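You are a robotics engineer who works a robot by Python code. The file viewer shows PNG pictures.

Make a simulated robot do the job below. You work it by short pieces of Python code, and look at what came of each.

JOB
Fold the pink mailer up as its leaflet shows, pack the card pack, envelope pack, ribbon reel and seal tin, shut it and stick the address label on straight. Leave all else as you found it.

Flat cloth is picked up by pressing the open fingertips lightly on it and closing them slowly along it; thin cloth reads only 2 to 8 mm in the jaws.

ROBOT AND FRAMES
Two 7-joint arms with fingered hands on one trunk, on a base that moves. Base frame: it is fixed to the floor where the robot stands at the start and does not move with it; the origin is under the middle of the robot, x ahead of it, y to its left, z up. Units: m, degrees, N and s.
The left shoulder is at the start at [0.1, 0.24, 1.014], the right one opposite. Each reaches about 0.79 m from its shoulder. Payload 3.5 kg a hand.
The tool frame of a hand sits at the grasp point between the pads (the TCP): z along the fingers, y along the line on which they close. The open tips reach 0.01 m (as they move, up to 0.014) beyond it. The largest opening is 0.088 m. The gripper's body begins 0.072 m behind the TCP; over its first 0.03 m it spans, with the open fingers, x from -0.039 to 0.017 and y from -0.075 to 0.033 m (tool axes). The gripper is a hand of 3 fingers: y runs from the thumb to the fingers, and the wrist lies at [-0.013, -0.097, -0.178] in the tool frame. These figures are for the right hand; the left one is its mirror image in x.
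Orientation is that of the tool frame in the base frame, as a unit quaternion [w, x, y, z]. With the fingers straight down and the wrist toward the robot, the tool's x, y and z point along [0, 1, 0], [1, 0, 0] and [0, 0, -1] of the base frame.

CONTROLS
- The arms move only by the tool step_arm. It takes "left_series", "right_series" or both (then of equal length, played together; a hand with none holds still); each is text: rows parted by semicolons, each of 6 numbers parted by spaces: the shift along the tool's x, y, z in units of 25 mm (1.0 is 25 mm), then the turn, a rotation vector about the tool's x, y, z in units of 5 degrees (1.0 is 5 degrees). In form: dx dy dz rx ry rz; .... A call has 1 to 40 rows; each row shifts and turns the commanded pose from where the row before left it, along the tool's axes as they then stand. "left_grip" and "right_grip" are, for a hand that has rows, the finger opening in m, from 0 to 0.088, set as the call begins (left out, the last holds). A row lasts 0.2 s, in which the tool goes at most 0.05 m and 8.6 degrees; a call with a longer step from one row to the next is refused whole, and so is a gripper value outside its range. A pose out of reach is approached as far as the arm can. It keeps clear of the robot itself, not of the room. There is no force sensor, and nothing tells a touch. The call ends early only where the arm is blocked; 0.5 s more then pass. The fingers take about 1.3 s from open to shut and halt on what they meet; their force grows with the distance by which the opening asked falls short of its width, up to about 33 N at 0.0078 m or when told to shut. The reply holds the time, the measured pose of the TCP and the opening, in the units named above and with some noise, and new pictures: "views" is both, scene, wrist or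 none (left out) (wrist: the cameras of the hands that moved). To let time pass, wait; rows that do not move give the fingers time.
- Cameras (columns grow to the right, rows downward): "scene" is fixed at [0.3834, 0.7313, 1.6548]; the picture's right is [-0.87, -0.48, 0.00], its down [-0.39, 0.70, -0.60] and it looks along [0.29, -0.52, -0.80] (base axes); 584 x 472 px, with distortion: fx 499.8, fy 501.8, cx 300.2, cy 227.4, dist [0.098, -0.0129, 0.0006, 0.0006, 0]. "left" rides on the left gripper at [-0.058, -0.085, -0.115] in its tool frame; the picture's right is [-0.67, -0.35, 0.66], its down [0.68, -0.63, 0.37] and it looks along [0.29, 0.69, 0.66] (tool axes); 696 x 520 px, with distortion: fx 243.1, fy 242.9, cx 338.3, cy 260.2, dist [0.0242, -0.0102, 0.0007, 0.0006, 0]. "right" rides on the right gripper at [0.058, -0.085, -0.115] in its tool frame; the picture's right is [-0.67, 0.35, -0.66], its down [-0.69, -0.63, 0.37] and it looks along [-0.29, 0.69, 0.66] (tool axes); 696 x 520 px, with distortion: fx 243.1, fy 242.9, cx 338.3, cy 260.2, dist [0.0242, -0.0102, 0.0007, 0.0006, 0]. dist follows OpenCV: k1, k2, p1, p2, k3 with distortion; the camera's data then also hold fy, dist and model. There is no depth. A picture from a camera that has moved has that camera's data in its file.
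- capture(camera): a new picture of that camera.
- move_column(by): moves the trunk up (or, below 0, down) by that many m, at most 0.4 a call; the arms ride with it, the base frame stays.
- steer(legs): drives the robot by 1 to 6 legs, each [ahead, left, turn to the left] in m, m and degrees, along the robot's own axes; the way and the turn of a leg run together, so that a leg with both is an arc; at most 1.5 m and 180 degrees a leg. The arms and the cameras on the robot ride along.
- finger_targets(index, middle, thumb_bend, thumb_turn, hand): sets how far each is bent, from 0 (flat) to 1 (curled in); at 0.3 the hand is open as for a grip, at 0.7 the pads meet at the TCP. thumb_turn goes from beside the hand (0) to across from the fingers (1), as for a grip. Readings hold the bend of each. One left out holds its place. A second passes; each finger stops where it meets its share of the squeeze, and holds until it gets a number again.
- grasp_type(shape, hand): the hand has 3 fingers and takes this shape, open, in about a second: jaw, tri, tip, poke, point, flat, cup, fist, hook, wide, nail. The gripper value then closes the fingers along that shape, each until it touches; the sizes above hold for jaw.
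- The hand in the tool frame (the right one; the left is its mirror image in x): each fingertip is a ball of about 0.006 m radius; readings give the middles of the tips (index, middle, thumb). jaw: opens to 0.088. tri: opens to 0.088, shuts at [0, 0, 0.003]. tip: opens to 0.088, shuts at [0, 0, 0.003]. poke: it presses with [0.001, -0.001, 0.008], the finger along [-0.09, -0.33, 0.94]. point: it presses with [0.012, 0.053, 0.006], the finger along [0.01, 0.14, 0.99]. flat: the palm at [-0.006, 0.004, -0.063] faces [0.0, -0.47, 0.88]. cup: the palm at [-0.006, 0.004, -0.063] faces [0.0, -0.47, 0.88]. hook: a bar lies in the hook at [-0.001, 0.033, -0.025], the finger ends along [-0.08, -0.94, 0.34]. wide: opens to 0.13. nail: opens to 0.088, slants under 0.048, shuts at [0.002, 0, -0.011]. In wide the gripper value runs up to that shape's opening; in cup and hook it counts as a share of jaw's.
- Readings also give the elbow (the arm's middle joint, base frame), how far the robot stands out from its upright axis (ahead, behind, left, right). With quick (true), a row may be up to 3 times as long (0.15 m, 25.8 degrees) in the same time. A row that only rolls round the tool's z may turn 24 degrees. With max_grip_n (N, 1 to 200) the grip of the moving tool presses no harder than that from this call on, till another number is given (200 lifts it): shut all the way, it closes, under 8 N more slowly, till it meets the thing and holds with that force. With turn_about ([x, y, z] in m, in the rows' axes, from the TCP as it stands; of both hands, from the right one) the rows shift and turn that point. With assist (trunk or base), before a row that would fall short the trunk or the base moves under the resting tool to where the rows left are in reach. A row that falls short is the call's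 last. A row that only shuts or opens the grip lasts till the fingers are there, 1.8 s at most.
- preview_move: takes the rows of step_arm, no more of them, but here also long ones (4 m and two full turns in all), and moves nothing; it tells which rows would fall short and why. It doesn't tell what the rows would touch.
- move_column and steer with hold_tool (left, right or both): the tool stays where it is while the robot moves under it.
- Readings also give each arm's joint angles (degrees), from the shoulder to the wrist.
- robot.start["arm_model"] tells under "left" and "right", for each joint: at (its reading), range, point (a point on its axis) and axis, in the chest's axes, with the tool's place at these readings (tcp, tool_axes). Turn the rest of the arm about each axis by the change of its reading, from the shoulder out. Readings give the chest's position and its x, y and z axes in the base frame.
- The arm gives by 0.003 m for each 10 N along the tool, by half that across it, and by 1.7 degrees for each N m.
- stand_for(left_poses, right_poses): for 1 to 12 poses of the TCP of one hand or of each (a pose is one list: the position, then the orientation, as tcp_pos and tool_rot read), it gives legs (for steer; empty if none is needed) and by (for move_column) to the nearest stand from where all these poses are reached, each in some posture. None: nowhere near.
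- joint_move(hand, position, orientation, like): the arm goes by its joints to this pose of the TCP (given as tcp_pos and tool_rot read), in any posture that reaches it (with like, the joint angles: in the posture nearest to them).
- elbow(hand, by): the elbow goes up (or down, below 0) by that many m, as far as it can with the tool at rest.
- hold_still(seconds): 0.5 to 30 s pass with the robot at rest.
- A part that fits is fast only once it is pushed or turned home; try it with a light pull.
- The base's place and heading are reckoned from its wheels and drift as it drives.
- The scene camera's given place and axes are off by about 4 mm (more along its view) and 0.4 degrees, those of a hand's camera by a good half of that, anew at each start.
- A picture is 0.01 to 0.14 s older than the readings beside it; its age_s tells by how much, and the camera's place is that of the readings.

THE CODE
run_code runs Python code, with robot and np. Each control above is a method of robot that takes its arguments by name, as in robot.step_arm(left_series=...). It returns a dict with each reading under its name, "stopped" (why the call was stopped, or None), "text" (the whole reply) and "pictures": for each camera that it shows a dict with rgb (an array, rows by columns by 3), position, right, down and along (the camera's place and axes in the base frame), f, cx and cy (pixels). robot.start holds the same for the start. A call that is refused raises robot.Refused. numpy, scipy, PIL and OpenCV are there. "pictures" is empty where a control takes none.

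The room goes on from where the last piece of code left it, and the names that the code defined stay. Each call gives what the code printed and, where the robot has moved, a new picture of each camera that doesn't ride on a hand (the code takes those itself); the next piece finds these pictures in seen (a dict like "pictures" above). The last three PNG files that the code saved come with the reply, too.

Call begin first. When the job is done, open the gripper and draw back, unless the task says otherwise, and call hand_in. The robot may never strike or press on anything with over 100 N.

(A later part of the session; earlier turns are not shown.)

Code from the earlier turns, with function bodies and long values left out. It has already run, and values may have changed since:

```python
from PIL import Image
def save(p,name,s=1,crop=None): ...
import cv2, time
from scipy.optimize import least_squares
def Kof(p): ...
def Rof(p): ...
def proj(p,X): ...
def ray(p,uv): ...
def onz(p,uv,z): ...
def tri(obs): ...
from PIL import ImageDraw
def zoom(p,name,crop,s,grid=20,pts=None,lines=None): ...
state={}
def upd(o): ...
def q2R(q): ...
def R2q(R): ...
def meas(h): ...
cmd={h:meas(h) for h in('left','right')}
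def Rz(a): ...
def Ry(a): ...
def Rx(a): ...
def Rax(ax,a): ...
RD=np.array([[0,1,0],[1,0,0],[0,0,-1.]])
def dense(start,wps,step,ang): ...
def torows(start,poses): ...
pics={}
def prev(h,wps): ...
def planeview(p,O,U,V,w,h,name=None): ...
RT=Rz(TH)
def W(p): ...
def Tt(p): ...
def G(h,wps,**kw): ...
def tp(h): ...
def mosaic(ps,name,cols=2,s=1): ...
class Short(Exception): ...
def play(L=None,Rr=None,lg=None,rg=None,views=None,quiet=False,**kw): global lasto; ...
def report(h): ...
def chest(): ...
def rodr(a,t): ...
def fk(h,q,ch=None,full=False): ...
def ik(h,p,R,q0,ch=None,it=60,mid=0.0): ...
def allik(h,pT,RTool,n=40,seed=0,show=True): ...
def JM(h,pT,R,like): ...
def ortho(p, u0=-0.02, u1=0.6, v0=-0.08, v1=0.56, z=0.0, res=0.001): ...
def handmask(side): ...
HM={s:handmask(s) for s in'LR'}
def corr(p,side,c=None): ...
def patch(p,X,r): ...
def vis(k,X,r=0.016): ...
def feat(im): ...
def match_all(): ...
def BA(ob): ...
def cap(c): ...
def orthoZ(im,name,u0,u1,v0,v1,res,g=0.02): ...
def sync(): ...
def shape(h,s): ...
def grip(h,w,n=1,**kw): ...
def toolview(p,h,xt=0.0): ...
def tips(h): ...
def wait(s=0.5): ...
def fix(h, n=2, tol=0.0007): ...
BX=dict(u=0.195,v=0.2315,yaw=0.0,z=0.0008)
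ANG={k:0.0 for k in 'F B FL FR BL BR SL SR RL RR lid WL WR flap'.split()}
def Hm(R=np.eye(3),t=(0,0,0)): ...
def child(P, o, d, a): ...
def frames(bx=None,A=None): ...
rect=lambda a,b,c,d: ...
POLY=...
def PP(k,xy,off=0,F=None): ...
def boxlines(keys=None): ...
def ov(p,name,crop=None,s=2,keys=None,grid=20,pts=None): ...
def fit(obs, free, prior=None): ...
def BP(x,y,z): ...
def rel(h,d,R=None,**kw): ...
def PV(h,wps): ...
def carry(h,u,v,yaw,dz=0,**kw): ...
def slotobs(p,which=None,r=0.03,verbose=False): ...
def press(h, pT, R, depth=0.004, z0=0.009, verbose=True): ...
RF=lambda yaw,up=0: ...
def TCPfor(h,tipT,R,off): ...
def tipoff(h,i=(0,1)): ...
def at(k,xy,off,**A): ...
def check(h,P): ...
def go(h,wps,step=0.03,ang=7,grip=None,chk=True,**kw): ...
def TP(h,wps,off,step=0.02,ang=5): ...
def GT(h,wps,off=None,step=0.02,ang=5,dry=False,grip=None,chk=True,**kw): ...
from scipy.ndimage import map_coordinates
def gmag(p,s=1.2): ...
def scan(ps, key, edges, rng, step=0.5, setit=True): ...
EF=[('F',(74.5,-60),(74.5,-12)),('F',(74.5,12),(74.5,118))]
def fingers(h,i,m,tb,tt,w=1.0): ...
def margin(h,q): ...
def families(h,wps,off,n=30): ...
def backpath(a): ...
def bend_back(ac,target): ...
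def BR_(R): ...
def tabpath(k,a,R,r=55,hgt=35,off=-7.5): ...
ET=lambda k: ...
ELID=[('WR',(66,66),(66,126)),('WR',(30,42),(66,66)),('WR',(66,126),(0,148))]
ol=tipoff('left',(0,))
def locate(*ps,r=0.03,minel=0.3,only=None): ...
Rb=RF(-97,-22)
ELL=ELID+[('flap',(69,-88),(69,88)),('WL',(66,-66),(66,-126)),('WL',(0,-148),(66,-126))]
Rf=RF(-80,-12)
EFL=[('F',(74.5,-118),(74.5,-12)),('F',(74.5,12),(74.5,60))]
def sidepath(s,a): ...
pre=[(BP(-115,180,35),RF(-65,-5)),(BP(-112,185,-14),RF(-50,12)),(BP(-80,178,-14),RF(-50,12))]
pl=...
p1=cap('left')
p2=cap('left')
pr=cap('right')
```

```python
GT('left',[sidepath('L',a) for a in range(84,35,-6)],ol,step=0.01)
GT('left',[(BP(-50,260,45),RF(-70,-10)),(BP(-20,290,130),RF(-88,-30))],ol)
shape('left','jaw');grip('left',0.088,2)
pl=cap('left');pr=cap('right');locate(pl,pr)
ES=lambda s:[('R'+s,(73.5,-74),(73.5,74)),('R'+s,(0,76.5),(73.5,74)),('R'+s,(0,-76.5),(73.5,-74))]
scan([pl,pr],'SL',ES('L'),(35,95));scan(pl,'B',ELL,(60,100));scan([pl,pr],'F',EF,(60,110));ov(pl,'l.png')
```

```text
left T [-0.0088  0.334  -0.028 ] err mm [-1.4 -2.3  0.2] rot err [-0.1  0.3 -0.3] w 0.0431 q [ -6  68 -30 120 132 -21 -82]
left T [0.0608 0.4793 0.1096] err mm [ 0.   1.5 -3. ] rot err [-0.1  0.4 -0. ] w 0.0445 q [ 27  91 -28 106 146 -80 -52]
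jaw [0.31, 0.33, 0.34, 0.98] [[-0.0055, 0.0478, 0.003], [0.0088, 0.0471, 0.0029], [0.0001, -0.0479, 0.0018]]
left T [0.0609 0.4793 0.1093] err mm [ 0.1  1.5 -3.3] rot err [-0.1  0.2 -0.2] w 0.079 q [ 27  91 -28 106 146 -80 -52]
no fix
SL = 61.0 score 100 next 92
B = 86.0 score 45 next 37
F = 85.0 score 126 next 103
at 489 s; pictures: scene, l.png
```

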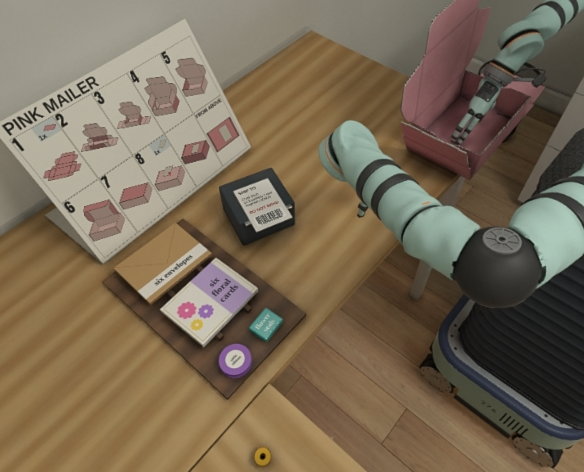

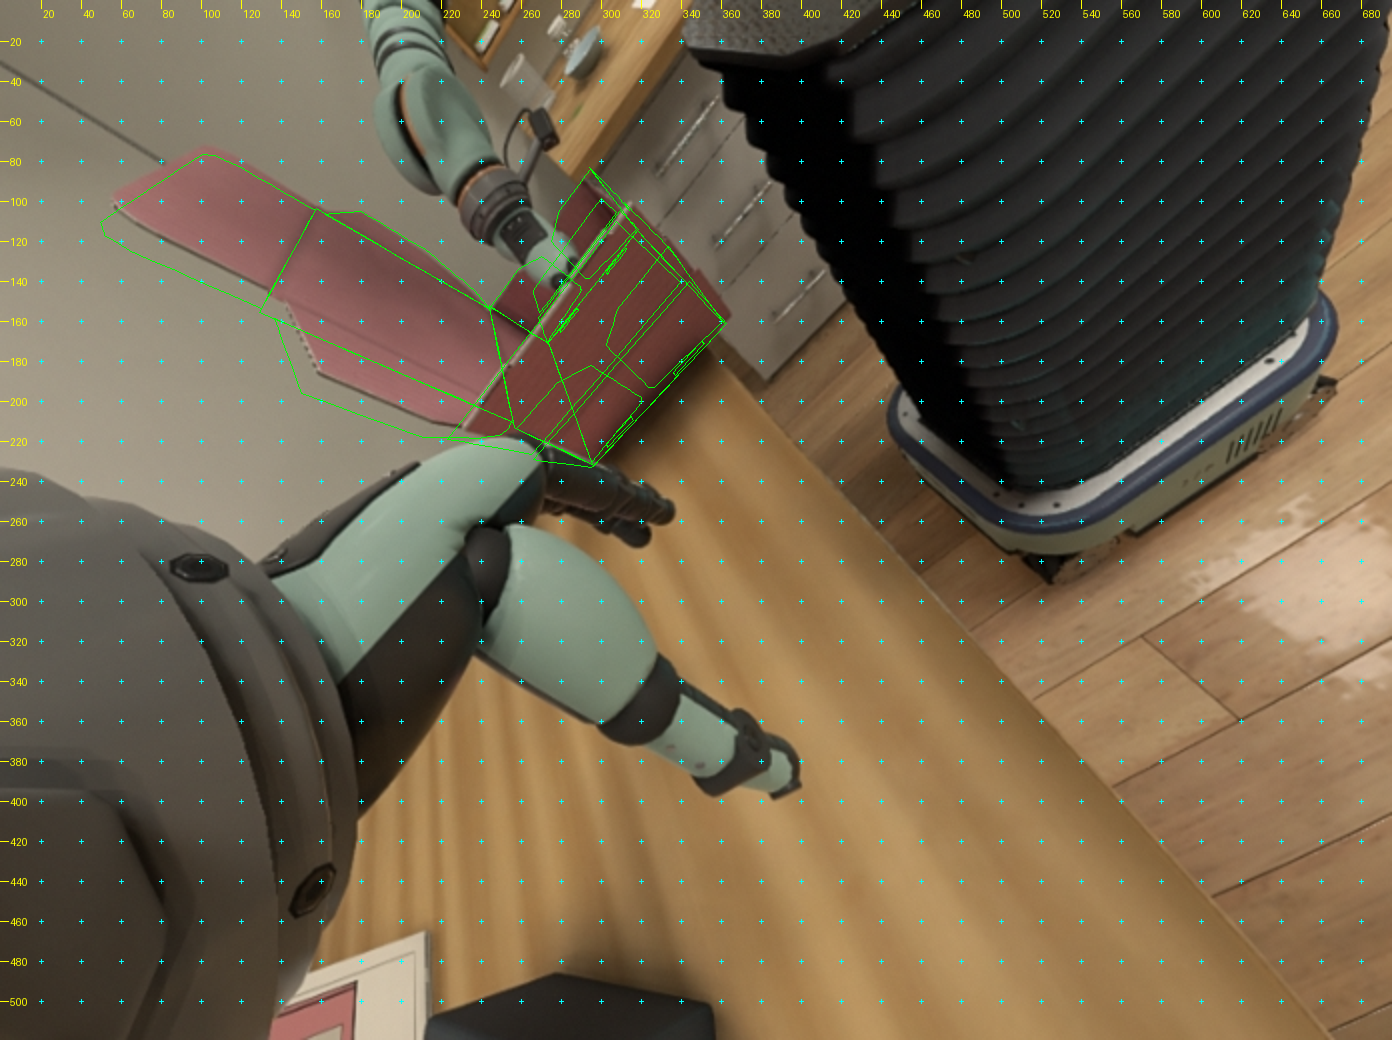

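```python
from matplotlib.path import Path as MPath
def edge_samples(sp=7):
    S=[]
    for k,P in POLY.items():
        for i in range(len(P)):
            a,b=P[i].astype(float),P[(i+1)%len(P)].astype(float);n=int(np.linalg.norm(b-a)//sp)
            hinge=abs(a[0])<1e-6 and abs(b[0])<1e-6
            if k=='floor' or n<1: continue
            if k in('B','lid','SL','SR') and abs(a[0]-b[0])<1e-6 and a[0]>50 and k in('B','lid'): continue
            if k in('F','B','lid') and abs(a[1]-b[1])<1e-6 and abs(a[1])>100: continue
            for t in (np.arange(n)+.5)/n: S.append((k,a+(b-a)*t,(b-a)/np.linalg.norm(b-a),hinge))
    return S
ESAMP=edge_samples()
PAR={'F':'floor','B':'floor','FL':'F','FR':'F','BL':'B','BR':'B','SL':'floor','SR':'floor','lid':'B','flap':'lid','WL':'lid','WR':'lid','RL':'SL','RR':'SR'}
def world(F,ks,xy): 
    X=np.zeros((len(ks),3));ks=np.array(ks)
    for k in set(ks): m=ks==k;X[m]=PP(k,xy[m],F=F)
    return X
def visible(F,X,c,ks):
    ok=np.ones(len(X),bool)
    for k,P in POLY.items():
        Ri=F[k][:3,:3];a=(c-F[k][:3,3])@Ri;b=(X-F[k][:3,3])@Ri
        with np.errstate(all='ignore'): t=a[2]/(a[2]-b[:,2])
        Y=a+(b-a)*t[:,None];hit=(t>0)&((1-t)*np.linalg.norm(b-a,axis=1)>0.0035)&np.isfinite(t)
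        hit[hit]=MPath(P/1000).contains_points(Y[hit,:2]);ok&=~(hit&(np.array(ks)!=k))
    return ok
def refine(ps,free,radii=(12,8,5,3),prior=None,sides=None):
    ps=ps if isinstance(ps,list) else [ps]
    labs=[]
    for p in ps:
        lab=cv2.cvtColor(p['rgb'],cv2.COLOR_RGB2LAB).astype('f4');lab[...,1:]*=2.5;labs.append(cv2.GaussianBlur(lab,(0,0),0.9))
    get=lambda:np.array([(BX[k]*1000 if k in('u','v','z') else BX[k]) if k in BX else ANG[k] for k in free])
    x0=get()
    def setx(x):
        bx=dict(BX);A=dict(ANG)
        for k,v in zip(free,x):
            if k in bx: bx[k]=float(v/1000 if k in('u','v','z') else v)
            else: A[k]=float(v)
        return bx,A
    for rad in radii:
        F=frames();S=[s for s in ESAMP if not s[3] or abs(ANG[s[0]])>25];ks=[s[0] for s in S];xy=np.array([s[1] for s in S]);dr=np.array([s[2] for s in S])
        X=world(F,ks,xy);X2=world(F,ks,xy+dr);obs=[]
        for p,lab in zip(ps,labs):
            c=Tt(p['position']);d=W(X)-p['position'];ok=(d@p['along']/np.linalg.norm(d,axis=1)>0.5)&visible(F,X,c,ks)
            uv=proj(p,W(X));t=proj(p,W(X2))-uv;tl=np.linalg.norm(t,axis=1);t/=tl[:,None]+1e-9;n=np.c_[-t[:,1],t[:,0]]
            H_,W_=lab.shape[:2];ok&=(uv[:,0]>3)&(uv[:,0]<W_-4)&(uv[:,1]>3)&(uv[:,1]<H_-4)&(tl>0.15)
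            idx=np.where(ok)[0]
            if W_==696:
                side='L' if np.linalg.norm(p['position']-meas('left')[0])<np.linalg.norm(p['position']-meas('right')[0]) else 'R'
                idx=idx[HM[p.get('side',side)][uv[idx,1].astype(int),uv[idx,0].astype(int)]==0]
            s_=np.arange(-rad-1,rad+1.01,0.5);Q=uv[idx,None,:]+n[idx,None,:]*s_[None,:,None]
            prof=0
            for o_ in(-1.5,0,1.5):
                Q2=Q+t[idx,None,:]*o_;prof=prof+np.stack([map_coordinates(lab[...,ch],[Q2[...,1],Q2[...,0]],order=1,mode='nearest') for ch in range(3)],-1)/3
            g=np.linalg.norm(prof[:,4:]-prof[:,:-4],axis=2);ss=s_[2:-2];g2=np.minimum(g,25)*(1-0.4*(ss/rad)**2)+g*0.02
            j=g2.argmax(1);gm=g[np.arange(len(j)),j];m=gm>6
            obs.append((p,idx[m],uv[idx[m]]+n[idx[m]]*ss[j[m],None],n[idx[m]],np.minimum(gm[m]/20,1)))
        def res(x):
            F=frames(*setx(x));X=W(world(F,ks,xy))
            return np.concatenate([((proj(p,X[i])-q)*n).sum(1)*w for p,i,q,n,w in obs if len(i)]+[(x-x0)*0.08])
        s=least_squares(res,get(),loss='cauchy',f_scale=max(1,rad/4),diff_step=None,max_nfev=15)
        bx,A=setx(s.x);BX.update(bx);ANG.update(A)
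    r=s.fun[:-len(free)]
    print({k:round(float(v),1) for k,v in zip(free,s.x)},'n',len(r),'inl %.2f'%np.mean(np.abs(r)<1.2))
def cap(c):
    o=robot.capture(camera=c); pics[c]=o['pictures'][c]; p=corr(pics[c],c[0].upper());p['side']=c[0].upper();return p
def ov(p,name,crop=None,s=2,keys=None,grid=20,pts=None,ret=False):
    crop=crop or (0,0,p['rgb'].shape[1],p['rgb'].shape[0]);F=frames()
    S=[(k,P[i]+(P[(i+1)%len(P)]-P[i])*t) for k,P in POLY.items() if keys is None or k in keys for i in range(len(P)) for t in np.arange(0,1,3/max(3,np.linalg.norm(P[(i+1)%len(P)]-P[i])))]
    for a in(-42,42):
        for b in(-115,115): S+=[('floor',np.array([a+t,b])) for t in(-16.5,0,16.5)]
    ks=[s_[0] for s_ in S];X=world(F,ks,np.array([s_[1] for s_ in S],float));d=W(X)-p['position']
    ok=(d@p['along']/np.linalg.norm(d,axis=1)>0.42)&visible(F,X,Tt(p['position']),ks)
    zoom(p,name,crop,s,grid=grid,pts=None if pts is None else W(pts));im=Image.open(name);d=ImageDraw.Draw(im)
    for u,v in proj(p,W(X[ok])):
        x,y=(u+.5-crop[0])*s,(v+.5-crop[1])*s;d.rectangle([x-.5,y-.5,x+.5,y+.5],fill=(0,255,0))
    im.save(name)
ANG.update(B=89,F=88,SL=60,lid=0);pl['side']='L';pr['side']='R'
t0=time.time();refine([pl,pr],['u','v','yaw','F','B','lid','SL','RL','FL','BL','WL']);print(time.time()-t0)
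ov(pl,'l.png',(30,40,430,260),3);ov(pr,'r.png')
```

```text
Traceback (most recent call last):
  File "code70", line 2, in <module>
    from matplotlib.path import Path as MPath
ModuleNotFoundError: No module named 'matplotlib'
at 489 s; pictures: none, as the robot has not moved
```

```python
class MPath:
    def __init__(s,P): s.P=np.array(P,float)
    def contains_points(s,Q):
        ins=np.zeros(len(Q),bool);P=s.P
        for i in range(len(P)):
            a,b=P[i],P[i-1]
            if a[1]==b[1]: continue
            ins^=((a[1]>Q[:,1])!=(b[1]>Q[:,1]))&(Q[:,0]<(b[0]-a[0])*(Q[:,1]-a[1])/(b[1]-a[1])+a[0])
        return ins
import linecache
src=''.join(linecache.getlines('code70'));print(len(src))
exec(src.replace('from matplotlib.path import Path as MPath',''))
```

```text
5080
{'u': 62.6, 'v': 106.0, 'yaw': 0.9, 'F': 89.1, 'B': 87.3, 'lid': -1.9, 'SL': 57.6, 'RL': 6.7, 'FL': 105.1, 'BL': 93.0, 'WL': 2.2} n 444 inl 0.84
3.1139779090881348
at 489 s; pictures: l.png, r.png
```

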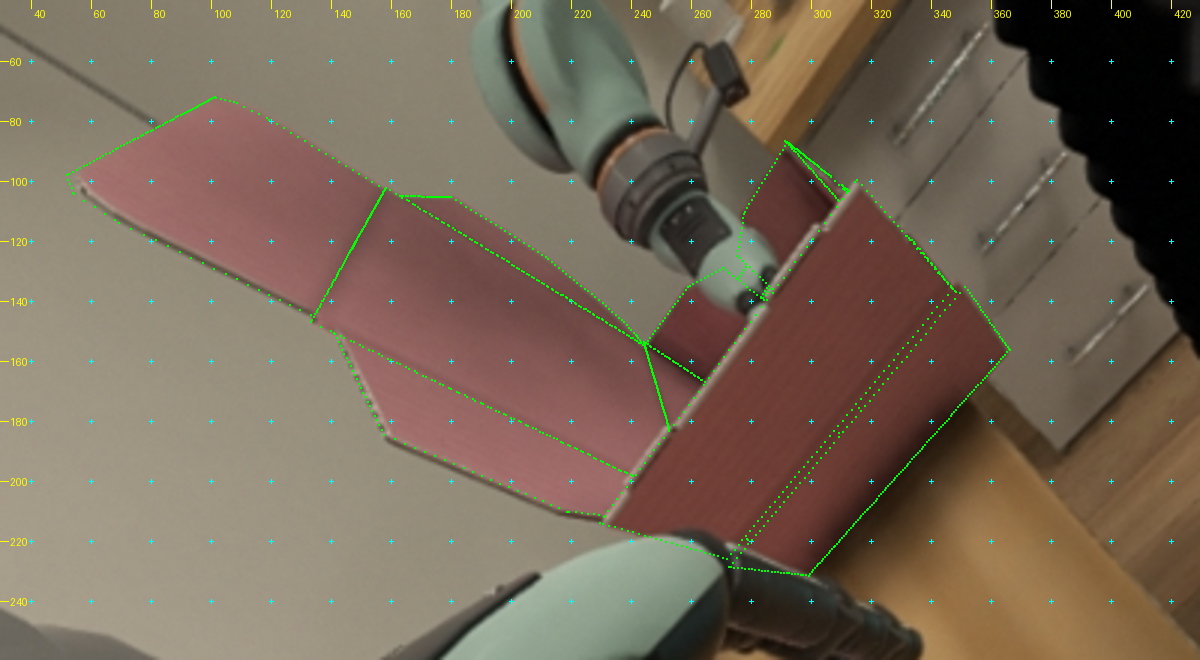

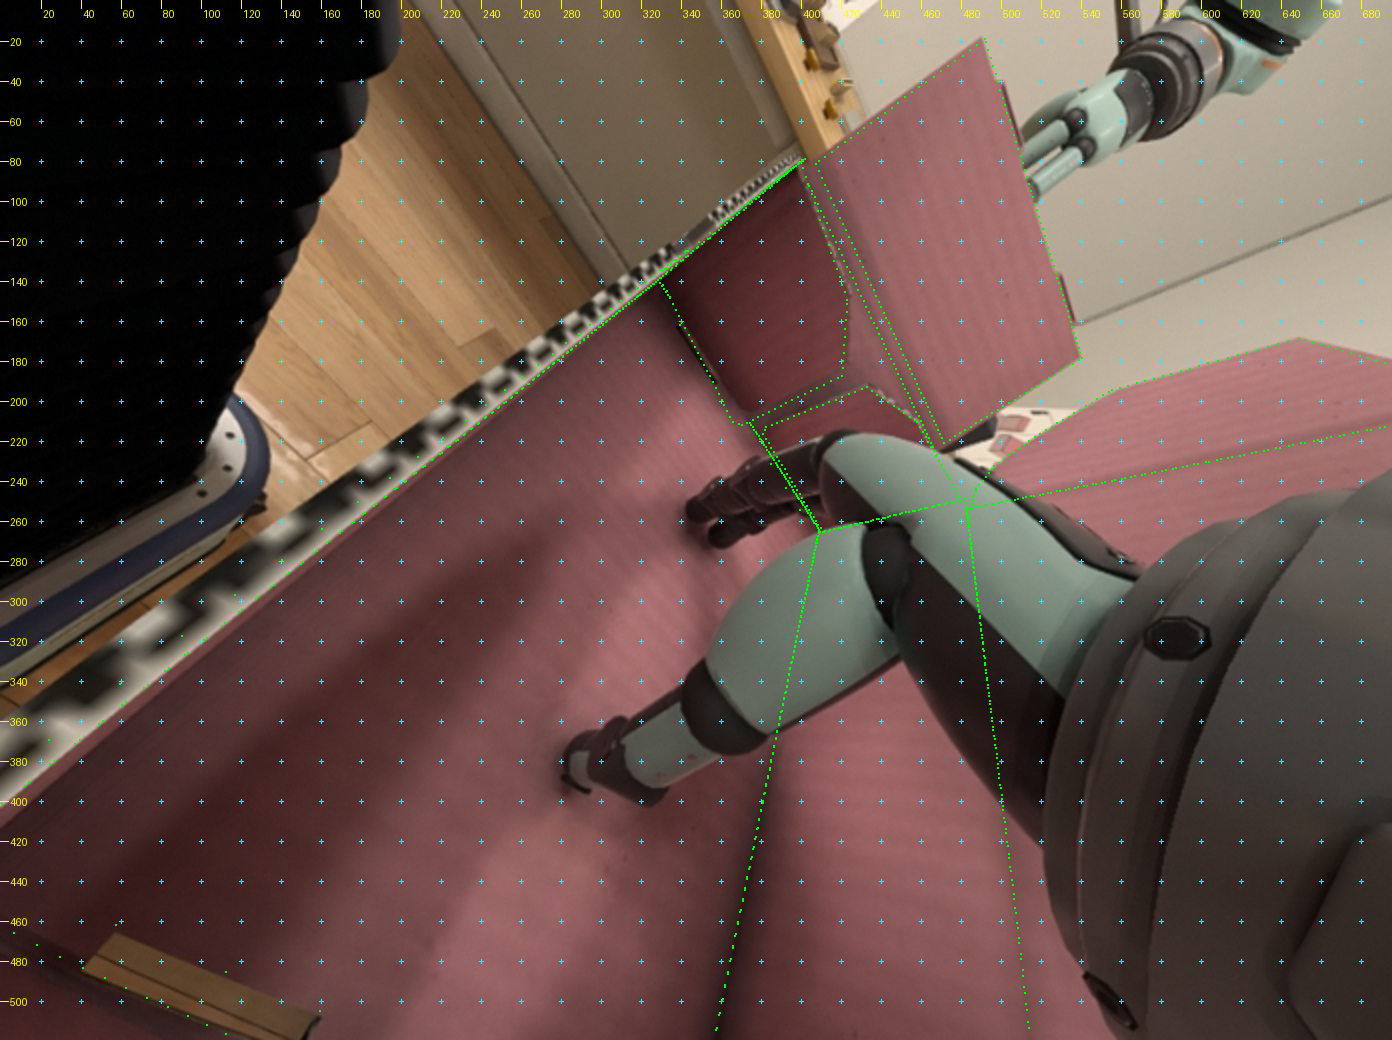

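```python
ANG.update(FL=92,BL=91)
def jawpose(s,P,psi,dist,x=-3):
    # P: fingertip centre in T; psi: elevation of thumb->finger line
    g=1 if s=='L' else -1
    R=Rz(BX['yaw']-90*g)@Ry(-psi)@RD
    return (P-R@np.array([0,dist/2,0.0025]),R)
def rollpose(s,sw,phi,r=50,zt=32,x=-3,squeeze=0.0):
    g=1 if s=='L' else -1
    P=at('R'+s,(r,-x*g),-7.3,**{'S'+s:sw,'R'+s:phi});T=at('S'+s,(zt,-x*g),-7.3,**{'S'+s:90})
    d=P-T;dist=np.linalg.norm(d);psi=np.degrees(np.arcsin(d[2]/dist))
    if phi<72 or sw<90: psi=50;dist=0.1
    p,R=jawpose(s,P,psi,dist);return p,R,max(0,min(0.088,dist-0.012-squeeze))
for a in[(57,7),(75,18),(90,30),(90,72),(90,90),(90,120),(90,150),(90,180)]:
    p,R,w=rollpose('L',*a);print(a,p,np.round(np.degrees(np.arcsin(R[2,1]))),round(w,4))
p,R,w=rollpose('L',45,7)
wps=[(p+[0,0.01,0.04],R),(p,R)]+[rollpose('L',*a)[:2] for a in[(57,7),(65,12),(75,19),(83,25),(90,32),(90,45),(90,60),(90,71)]]
print(check('left',dense(cmd['left'],[(W(a),RT@b) for a,b in wps+[rollpose('L',90,f)[:2] for f in range(72,181,12)]],0.03,7)))
G('left',wps[:2],grip=0.088);fix('left',1);print(state['left_fingertips'])
G('left',wps[2:7],step=0.008);p1=cap('right');print(tips('left'))
G('left',wps[7:],step=0.008);p2=cap('right');pl=cap('left')
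ANG.update(SL=90,RL=70);refine([pl,p2],['u','v','yaw','F','B','lid','SL','RL']);ov(p2,'r.png');mosaic([p1,pl],'m.png')
```

```text
(57, 7) [0.056  0.3338 0.0748] 50.0 0.088
(75, 18) [0.0568 0.286  0.0938] 50.0 0.088
(90, 30) [0.0575 0.2408 0.0929] 50.0 0.088
(90, 72) [0.058  0.2082 0.07  ] 52.0 0.0787
(90, 90) [0.058  0.2052 0.0624] 42.0 0.0709
(90, 120) [0.058  0.2056 0.0492] 25.0 0.0538
(90, 150) [0.0579 0.2124 0.0382] 8.0 0.0328
(90, 180) [0.0578 0.2233 0.0322] -16.0 0.0095
True
left T [0.0524 0.3554 0.0586] err mm [-3.3  0.1  1.4] rot err [-0.3  0.1 -0.1] w 0.079 q [  10   43   -3   91  161 -101  -58]
left T [0.056  0.356  0.0556] err mm [ 0.3  0.8 -1.6] rot err [ 0.3  0.1 -0.2] w 0.079 q [  10   43   -3   90  160 -101  -58]
[[-0.0055, 0.0478, 0.003], [0.0093, 0.049, 0.0033], [0.0005, -0.0504, 0.0012]]
left T [0.0599 0.2386 0.0901] err mm [ 2.4 -0.4 -2. ] rot err [-0.1  0.1 -0.1] w 0.0793 q [ 14  34  -9 105 141 -83 -51]
[[0.055  0.2056 0.1248]
 [0.0698 0.2048 0.1262]
 [0.0599 0.2701 0.0507]]
left T [0.0583 0.2123 0.066 ] err mm [ 0.4 -0.4 -2.2] rot err [-0.1  0.1 -0.1] w 0.0794 q [ 14  30 -12 103 137 -82 -54]
{'u': 62.3, 'v': 105.9, 'yaw': 1.2, 'F': 89.4, 'B': 86.5, 'lid': -0.1, 'SL': 99.7, 'RL': 59.1} n 360 inl 0.91
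at 502 s; pictures: scene, r.png, m.png
```

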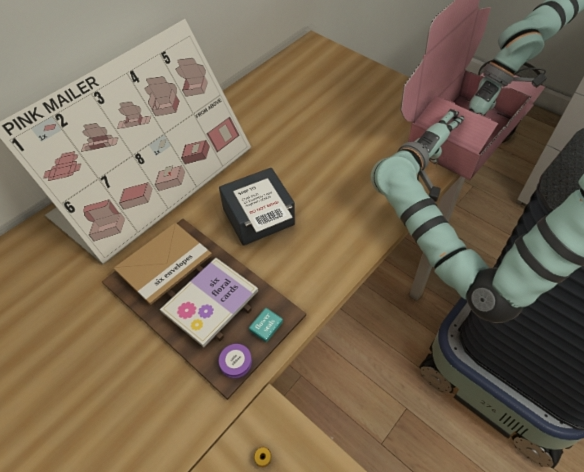

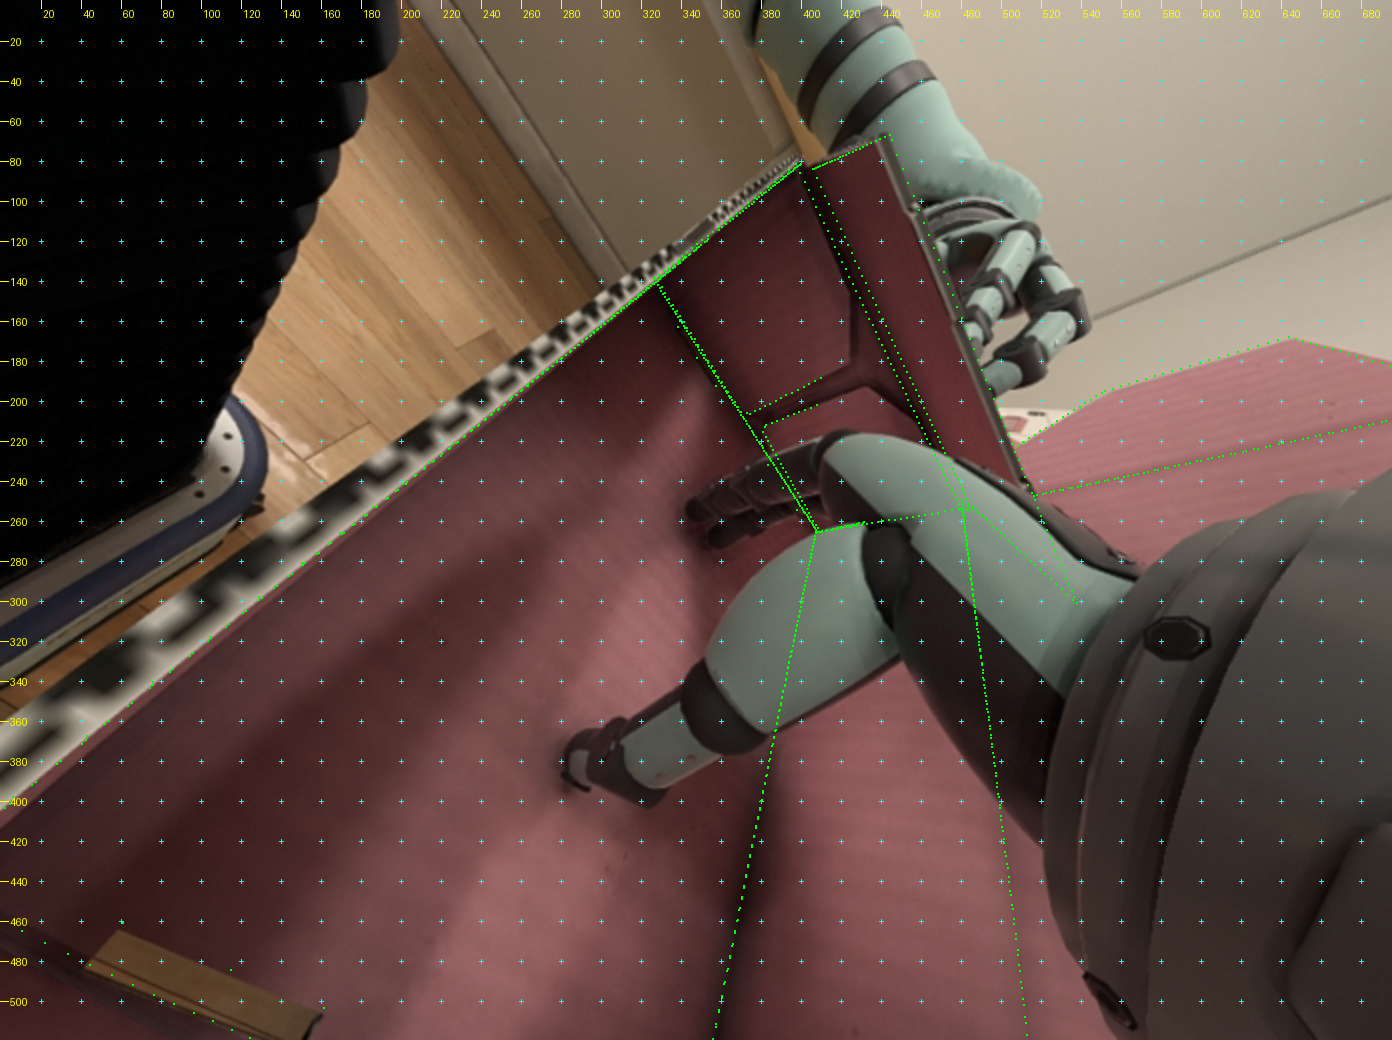

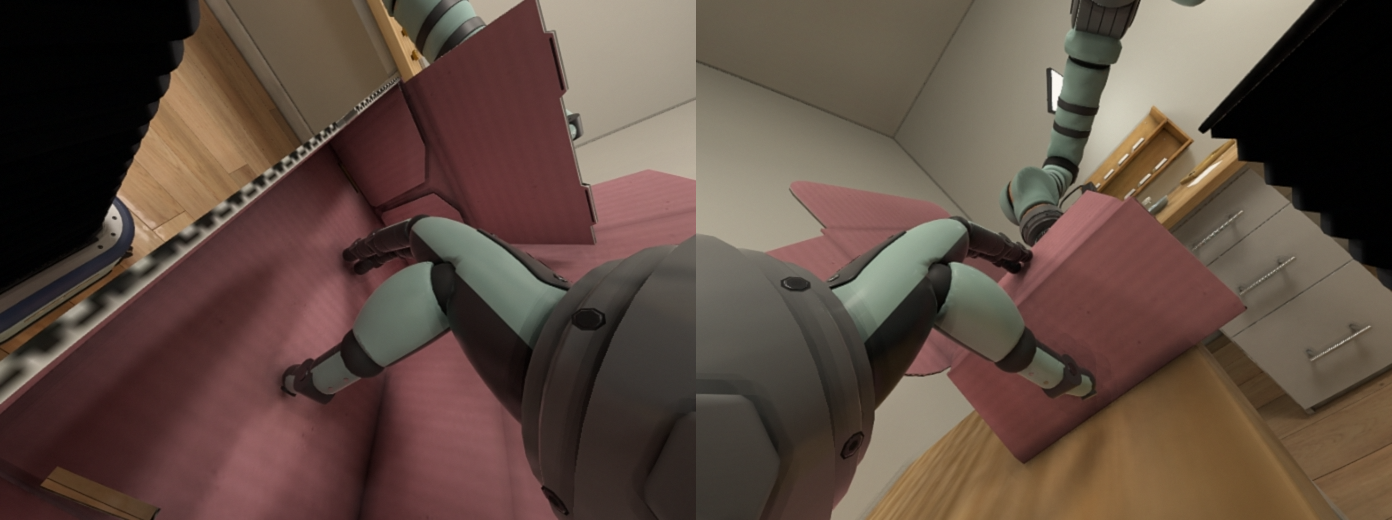

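```python
ov(pl,'l.png',(230,150,580,480),3)
def rollstep(h,s,phi,**kw):
    p,R,w=rollpose(s,90,phi,**kw);cur=state[h+'_width']
    G(h,[(p,R)],step=0.004,ang=3,grip=w,quiet=True,chk=False);return w
ims=[]
for phi in(84,96,108,120,135):
    w=rollstep('left','L',phi);t=tips('left');print(phi,round(w,4),state['left_width'],'tips y,z',np.round(((t-[BX['u'],BX['v'],0])@Rz(BX['yaw']))[:,1:]*1000).tolist())
    if phi in(96,135): ims+=[cap('right'),cap('left')]
mosaic(ims,'m.png')
```

```text
84 0.0737 0.0738 tips y,z [[66.0, 93.0], [64.0, 95.0], [124.0, 34.0]]
96 0.0679 0.0636 tips y,z [[64.0, 82.0], [64.0, 82.0], [126.0, 33.0]]
108 0.0612 0.0577 tips y,z [[66.0, 68.0], [65.0, 69.0], [124.0, 33.0]]
120 0.0538 0.0509 tips y,z [[67.0, 61.0], [66.0, 61.0], [124.0, 35.0]]
135 0.0437 0.0428 tips y,z [[72.0, 46.0], [72.0, 47.0], [124.0, 33.0]]
at 510 s; pictures: scene, l.png, m.png
```

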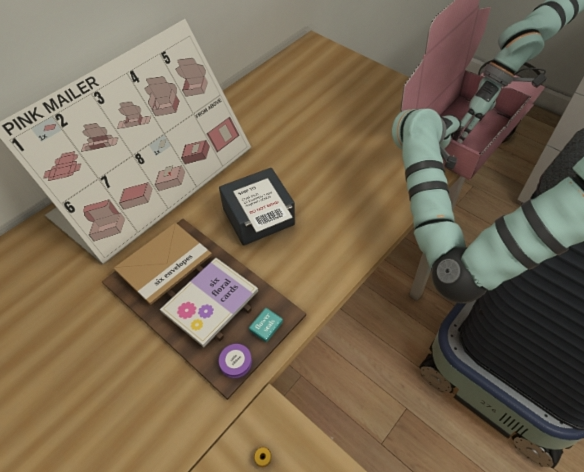

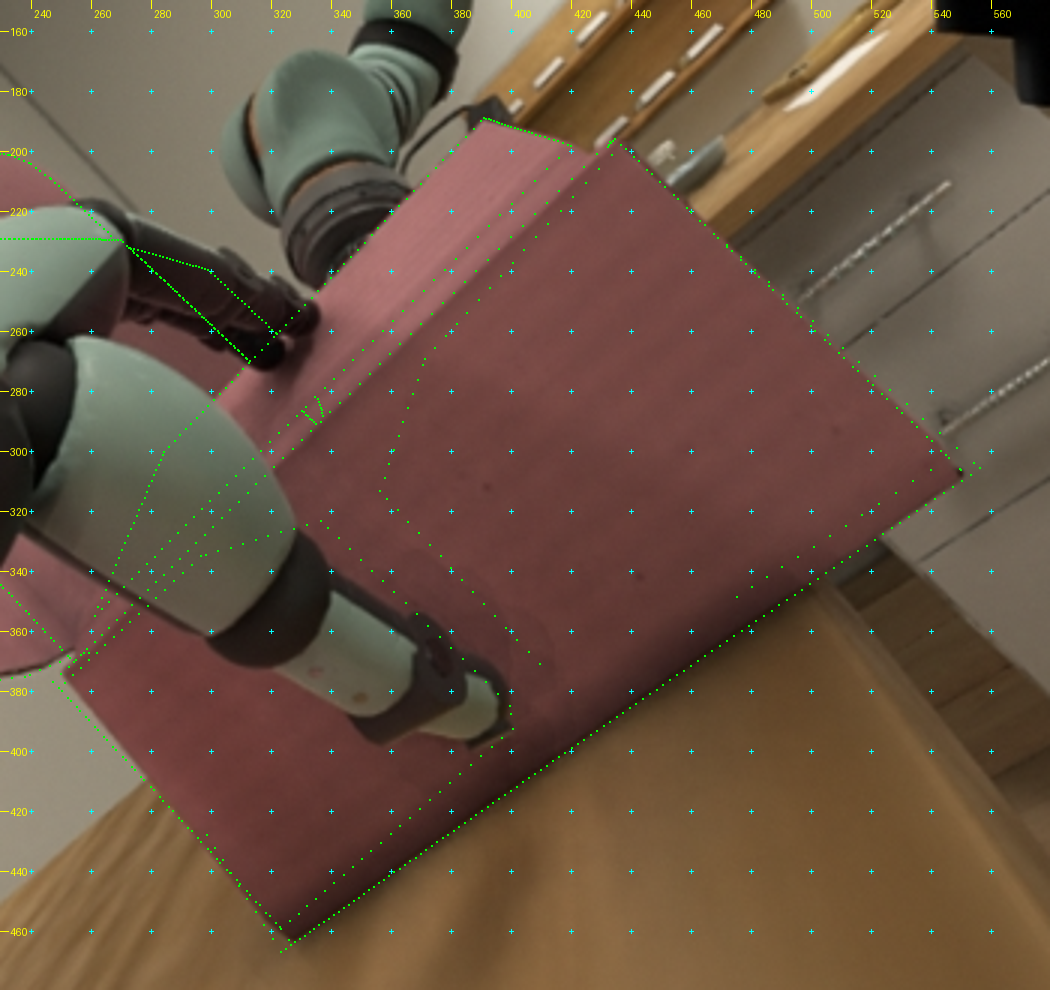

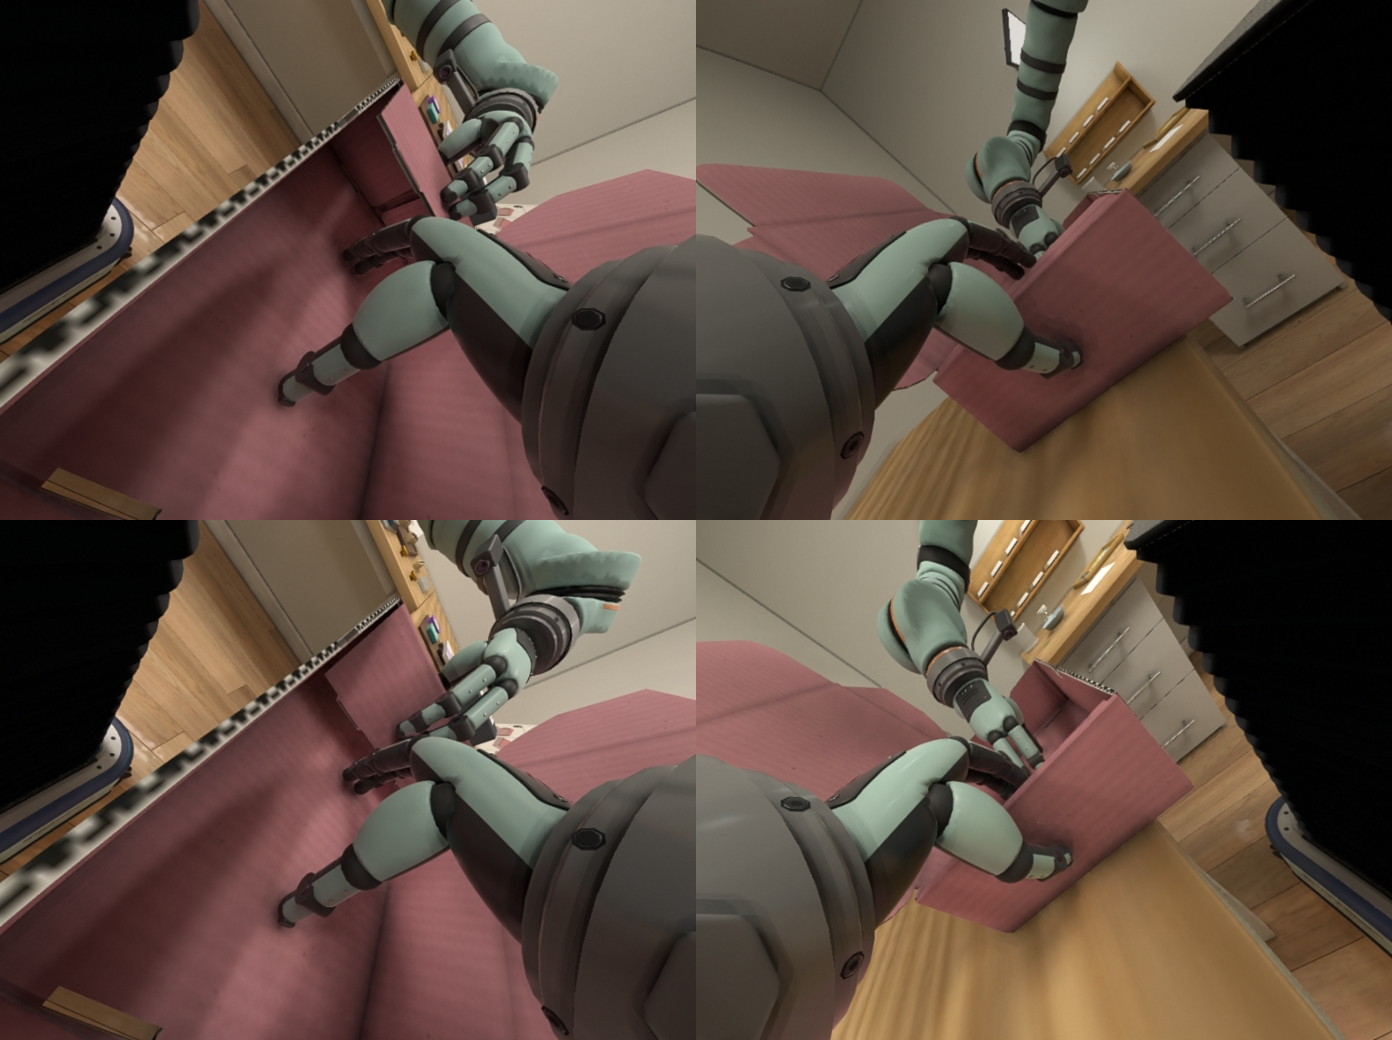

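```python
ANG.update(SL=93,RL=132)
refine([ims[2],ims[3]],['u','v','yaw','F','B','lid','SL','RL']);ov(ims[3],'l.png',(200,110,540,440),3);ov(ims[2],'r.png',(280,40,520,300),4)
```

```text
{'u': 63.6, 'v': 105.1, 'yaw': 1.2, 'F': 88.9, 'B': 86.7, 'lid': -0.1, 'SL': 89.6, 'RL': 153.1} n 352 inl 0.89
at 510 s; pictures: l.png, r.png
```

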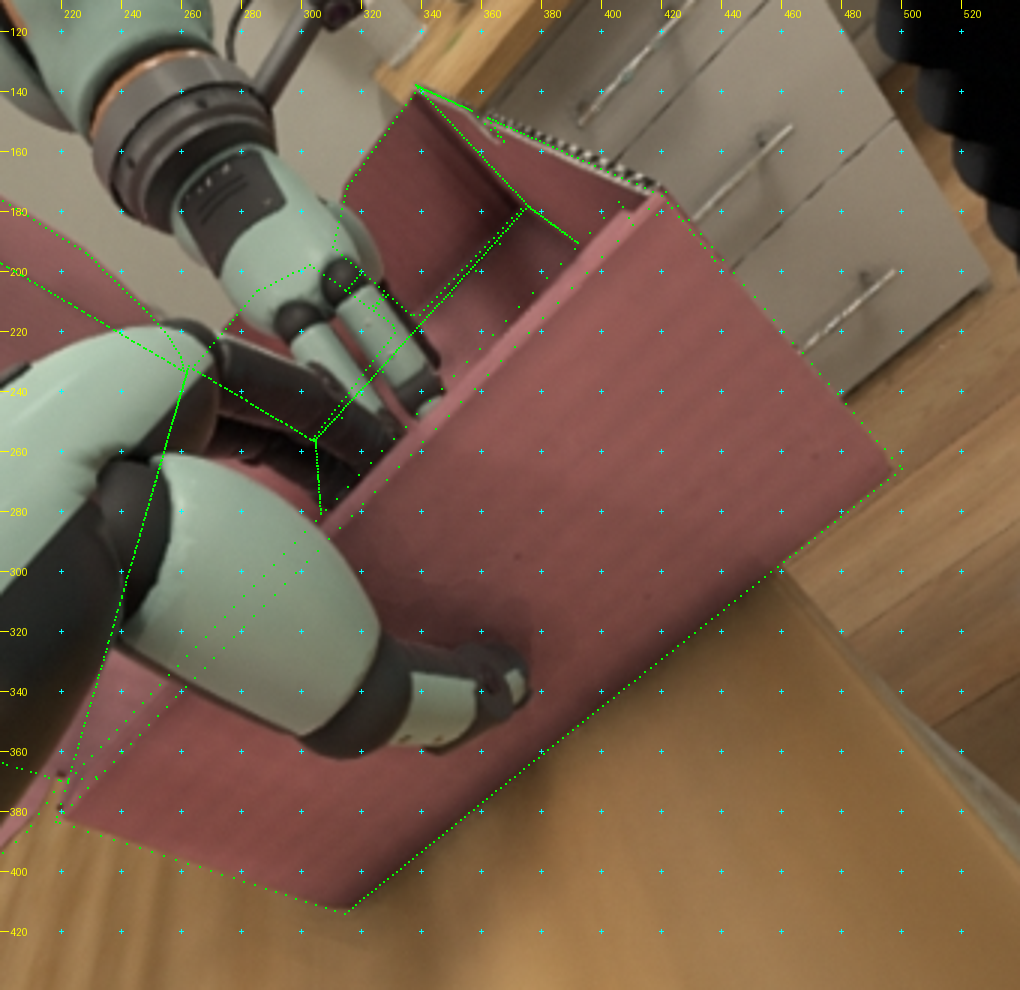

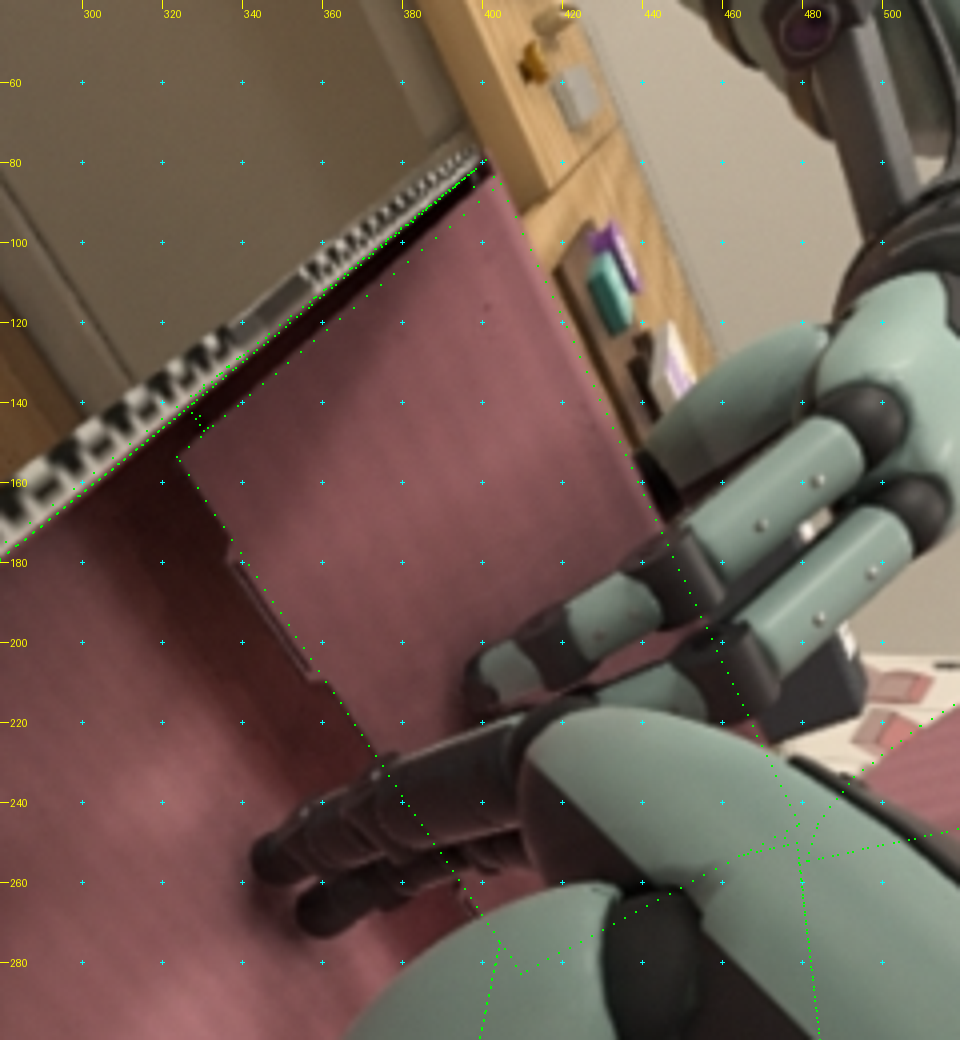

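```python
def boxc(t): return np.round(((np.array(t)-[BX['u'],BX['v'],0])@Rz(BX['yaw']))*1000,1)
ims=[]
for phi,zt in((148,31),(160,29),(170,27)):
    w=rollstep('left','L',phi,zt=zt);print(phi,round(w,4),state['left_width'],boxc(tips('left')).tolist())
ims+=[cap('right')]
w=rollstep('left','L',180,zt=26);print(round(w,4),state['left_width'],boxc(tips('left')).tolist())
ims+=[cap('right')]
grip('left',0.0,4,max_grip_n=15);print(state['left_width'],boxc(tips('left')).tolist())
ims+=[cap('right'),cap('left')];mosaic(ims,'m.png')
```

```text
148 0.0345 0.0335 [[-7.0, 83.1, 38.6], [6.9, 81.2, 39.3], [-3.0, 123.7, 32.6]]
160 0.0253 0.0266 [[-7.9, 90.9, 34.3], [6.0, 90.8, 33.7], [-2.2, 122.5, 31.4]]
170 0.0172 0.0236 [[-6.7, 90.7, 32.1], [6.4, 90.7, 32.7], [-3.0, 120.8, 31.5]]
0.0086 0.022 [[-6.0, 93.5, 31.3], [6.7, 92.6, 31.8], [-3.0, 122.9, 32.2]]
left T [0.0591 0.2178 0.0326] err mm [ 1.  -5.1  3.3] rot err [-0.7 -0.1 -0.2] w 0.0247 q [ 35  43 -34 116 100 -89  -8]
0.0247 [[-7.2, 92.6, 29.7], [7.1, 91.1, 30.8], [-2.1, 122.1, 32.0]]
at 517 s; pictures: scene, m.png
```

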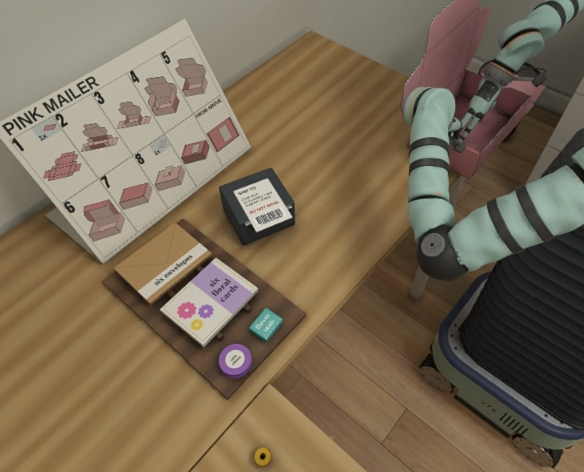

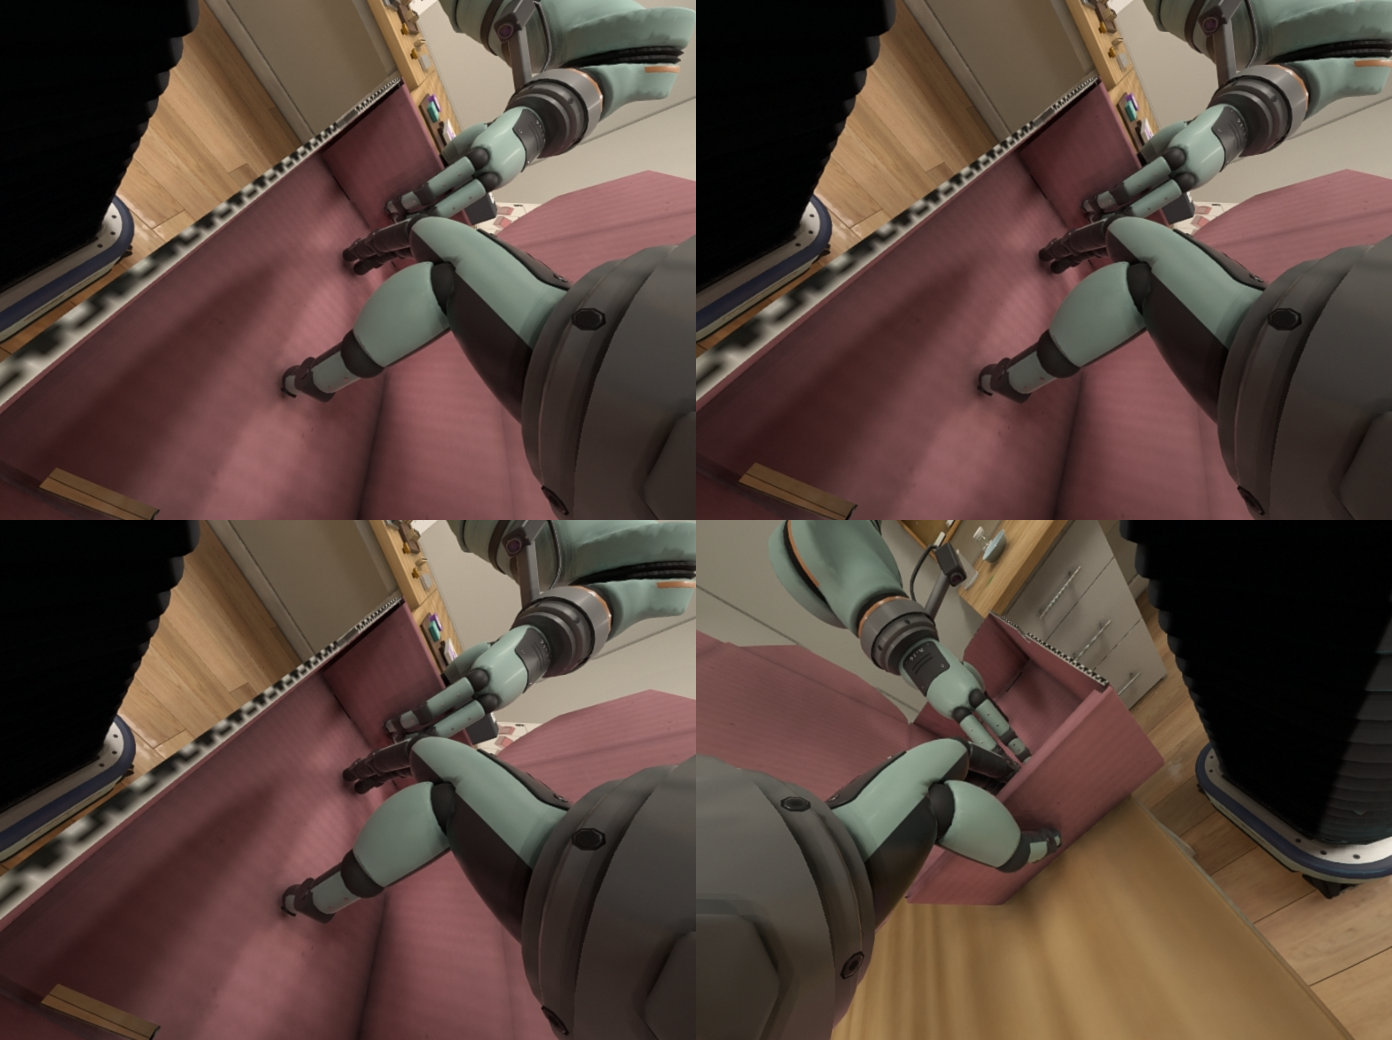

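```python
ANG.update(SL=97,RL=170)
refine([ims[2],ims[3]],['u','v','yaw','F','B','lid','SL','RL']);ov(ims[3],'l.png',(200,80,500,420),3.5);ov(ims[2],'r.png',(300,60,440,260),6);print(boxc(tips('left')),state['left_bend'])
```

```text
{'u': 63.5, 'v': 104.1, 'yaw': 0.9, 'F': 89.5, 'B': 85.1, 'lid': 2.2, 'SL': 94.9, 'RL': 149.3} n 359 inl 0.81
[[ -7.5  93.6  29.7]
 [  6.7  92.1  30.8]
 [ -2.6 123.1  32. ]] [0.57, 0.57, 0.64, 1.0]
at 517 s; pictures: l.png, r.png
```

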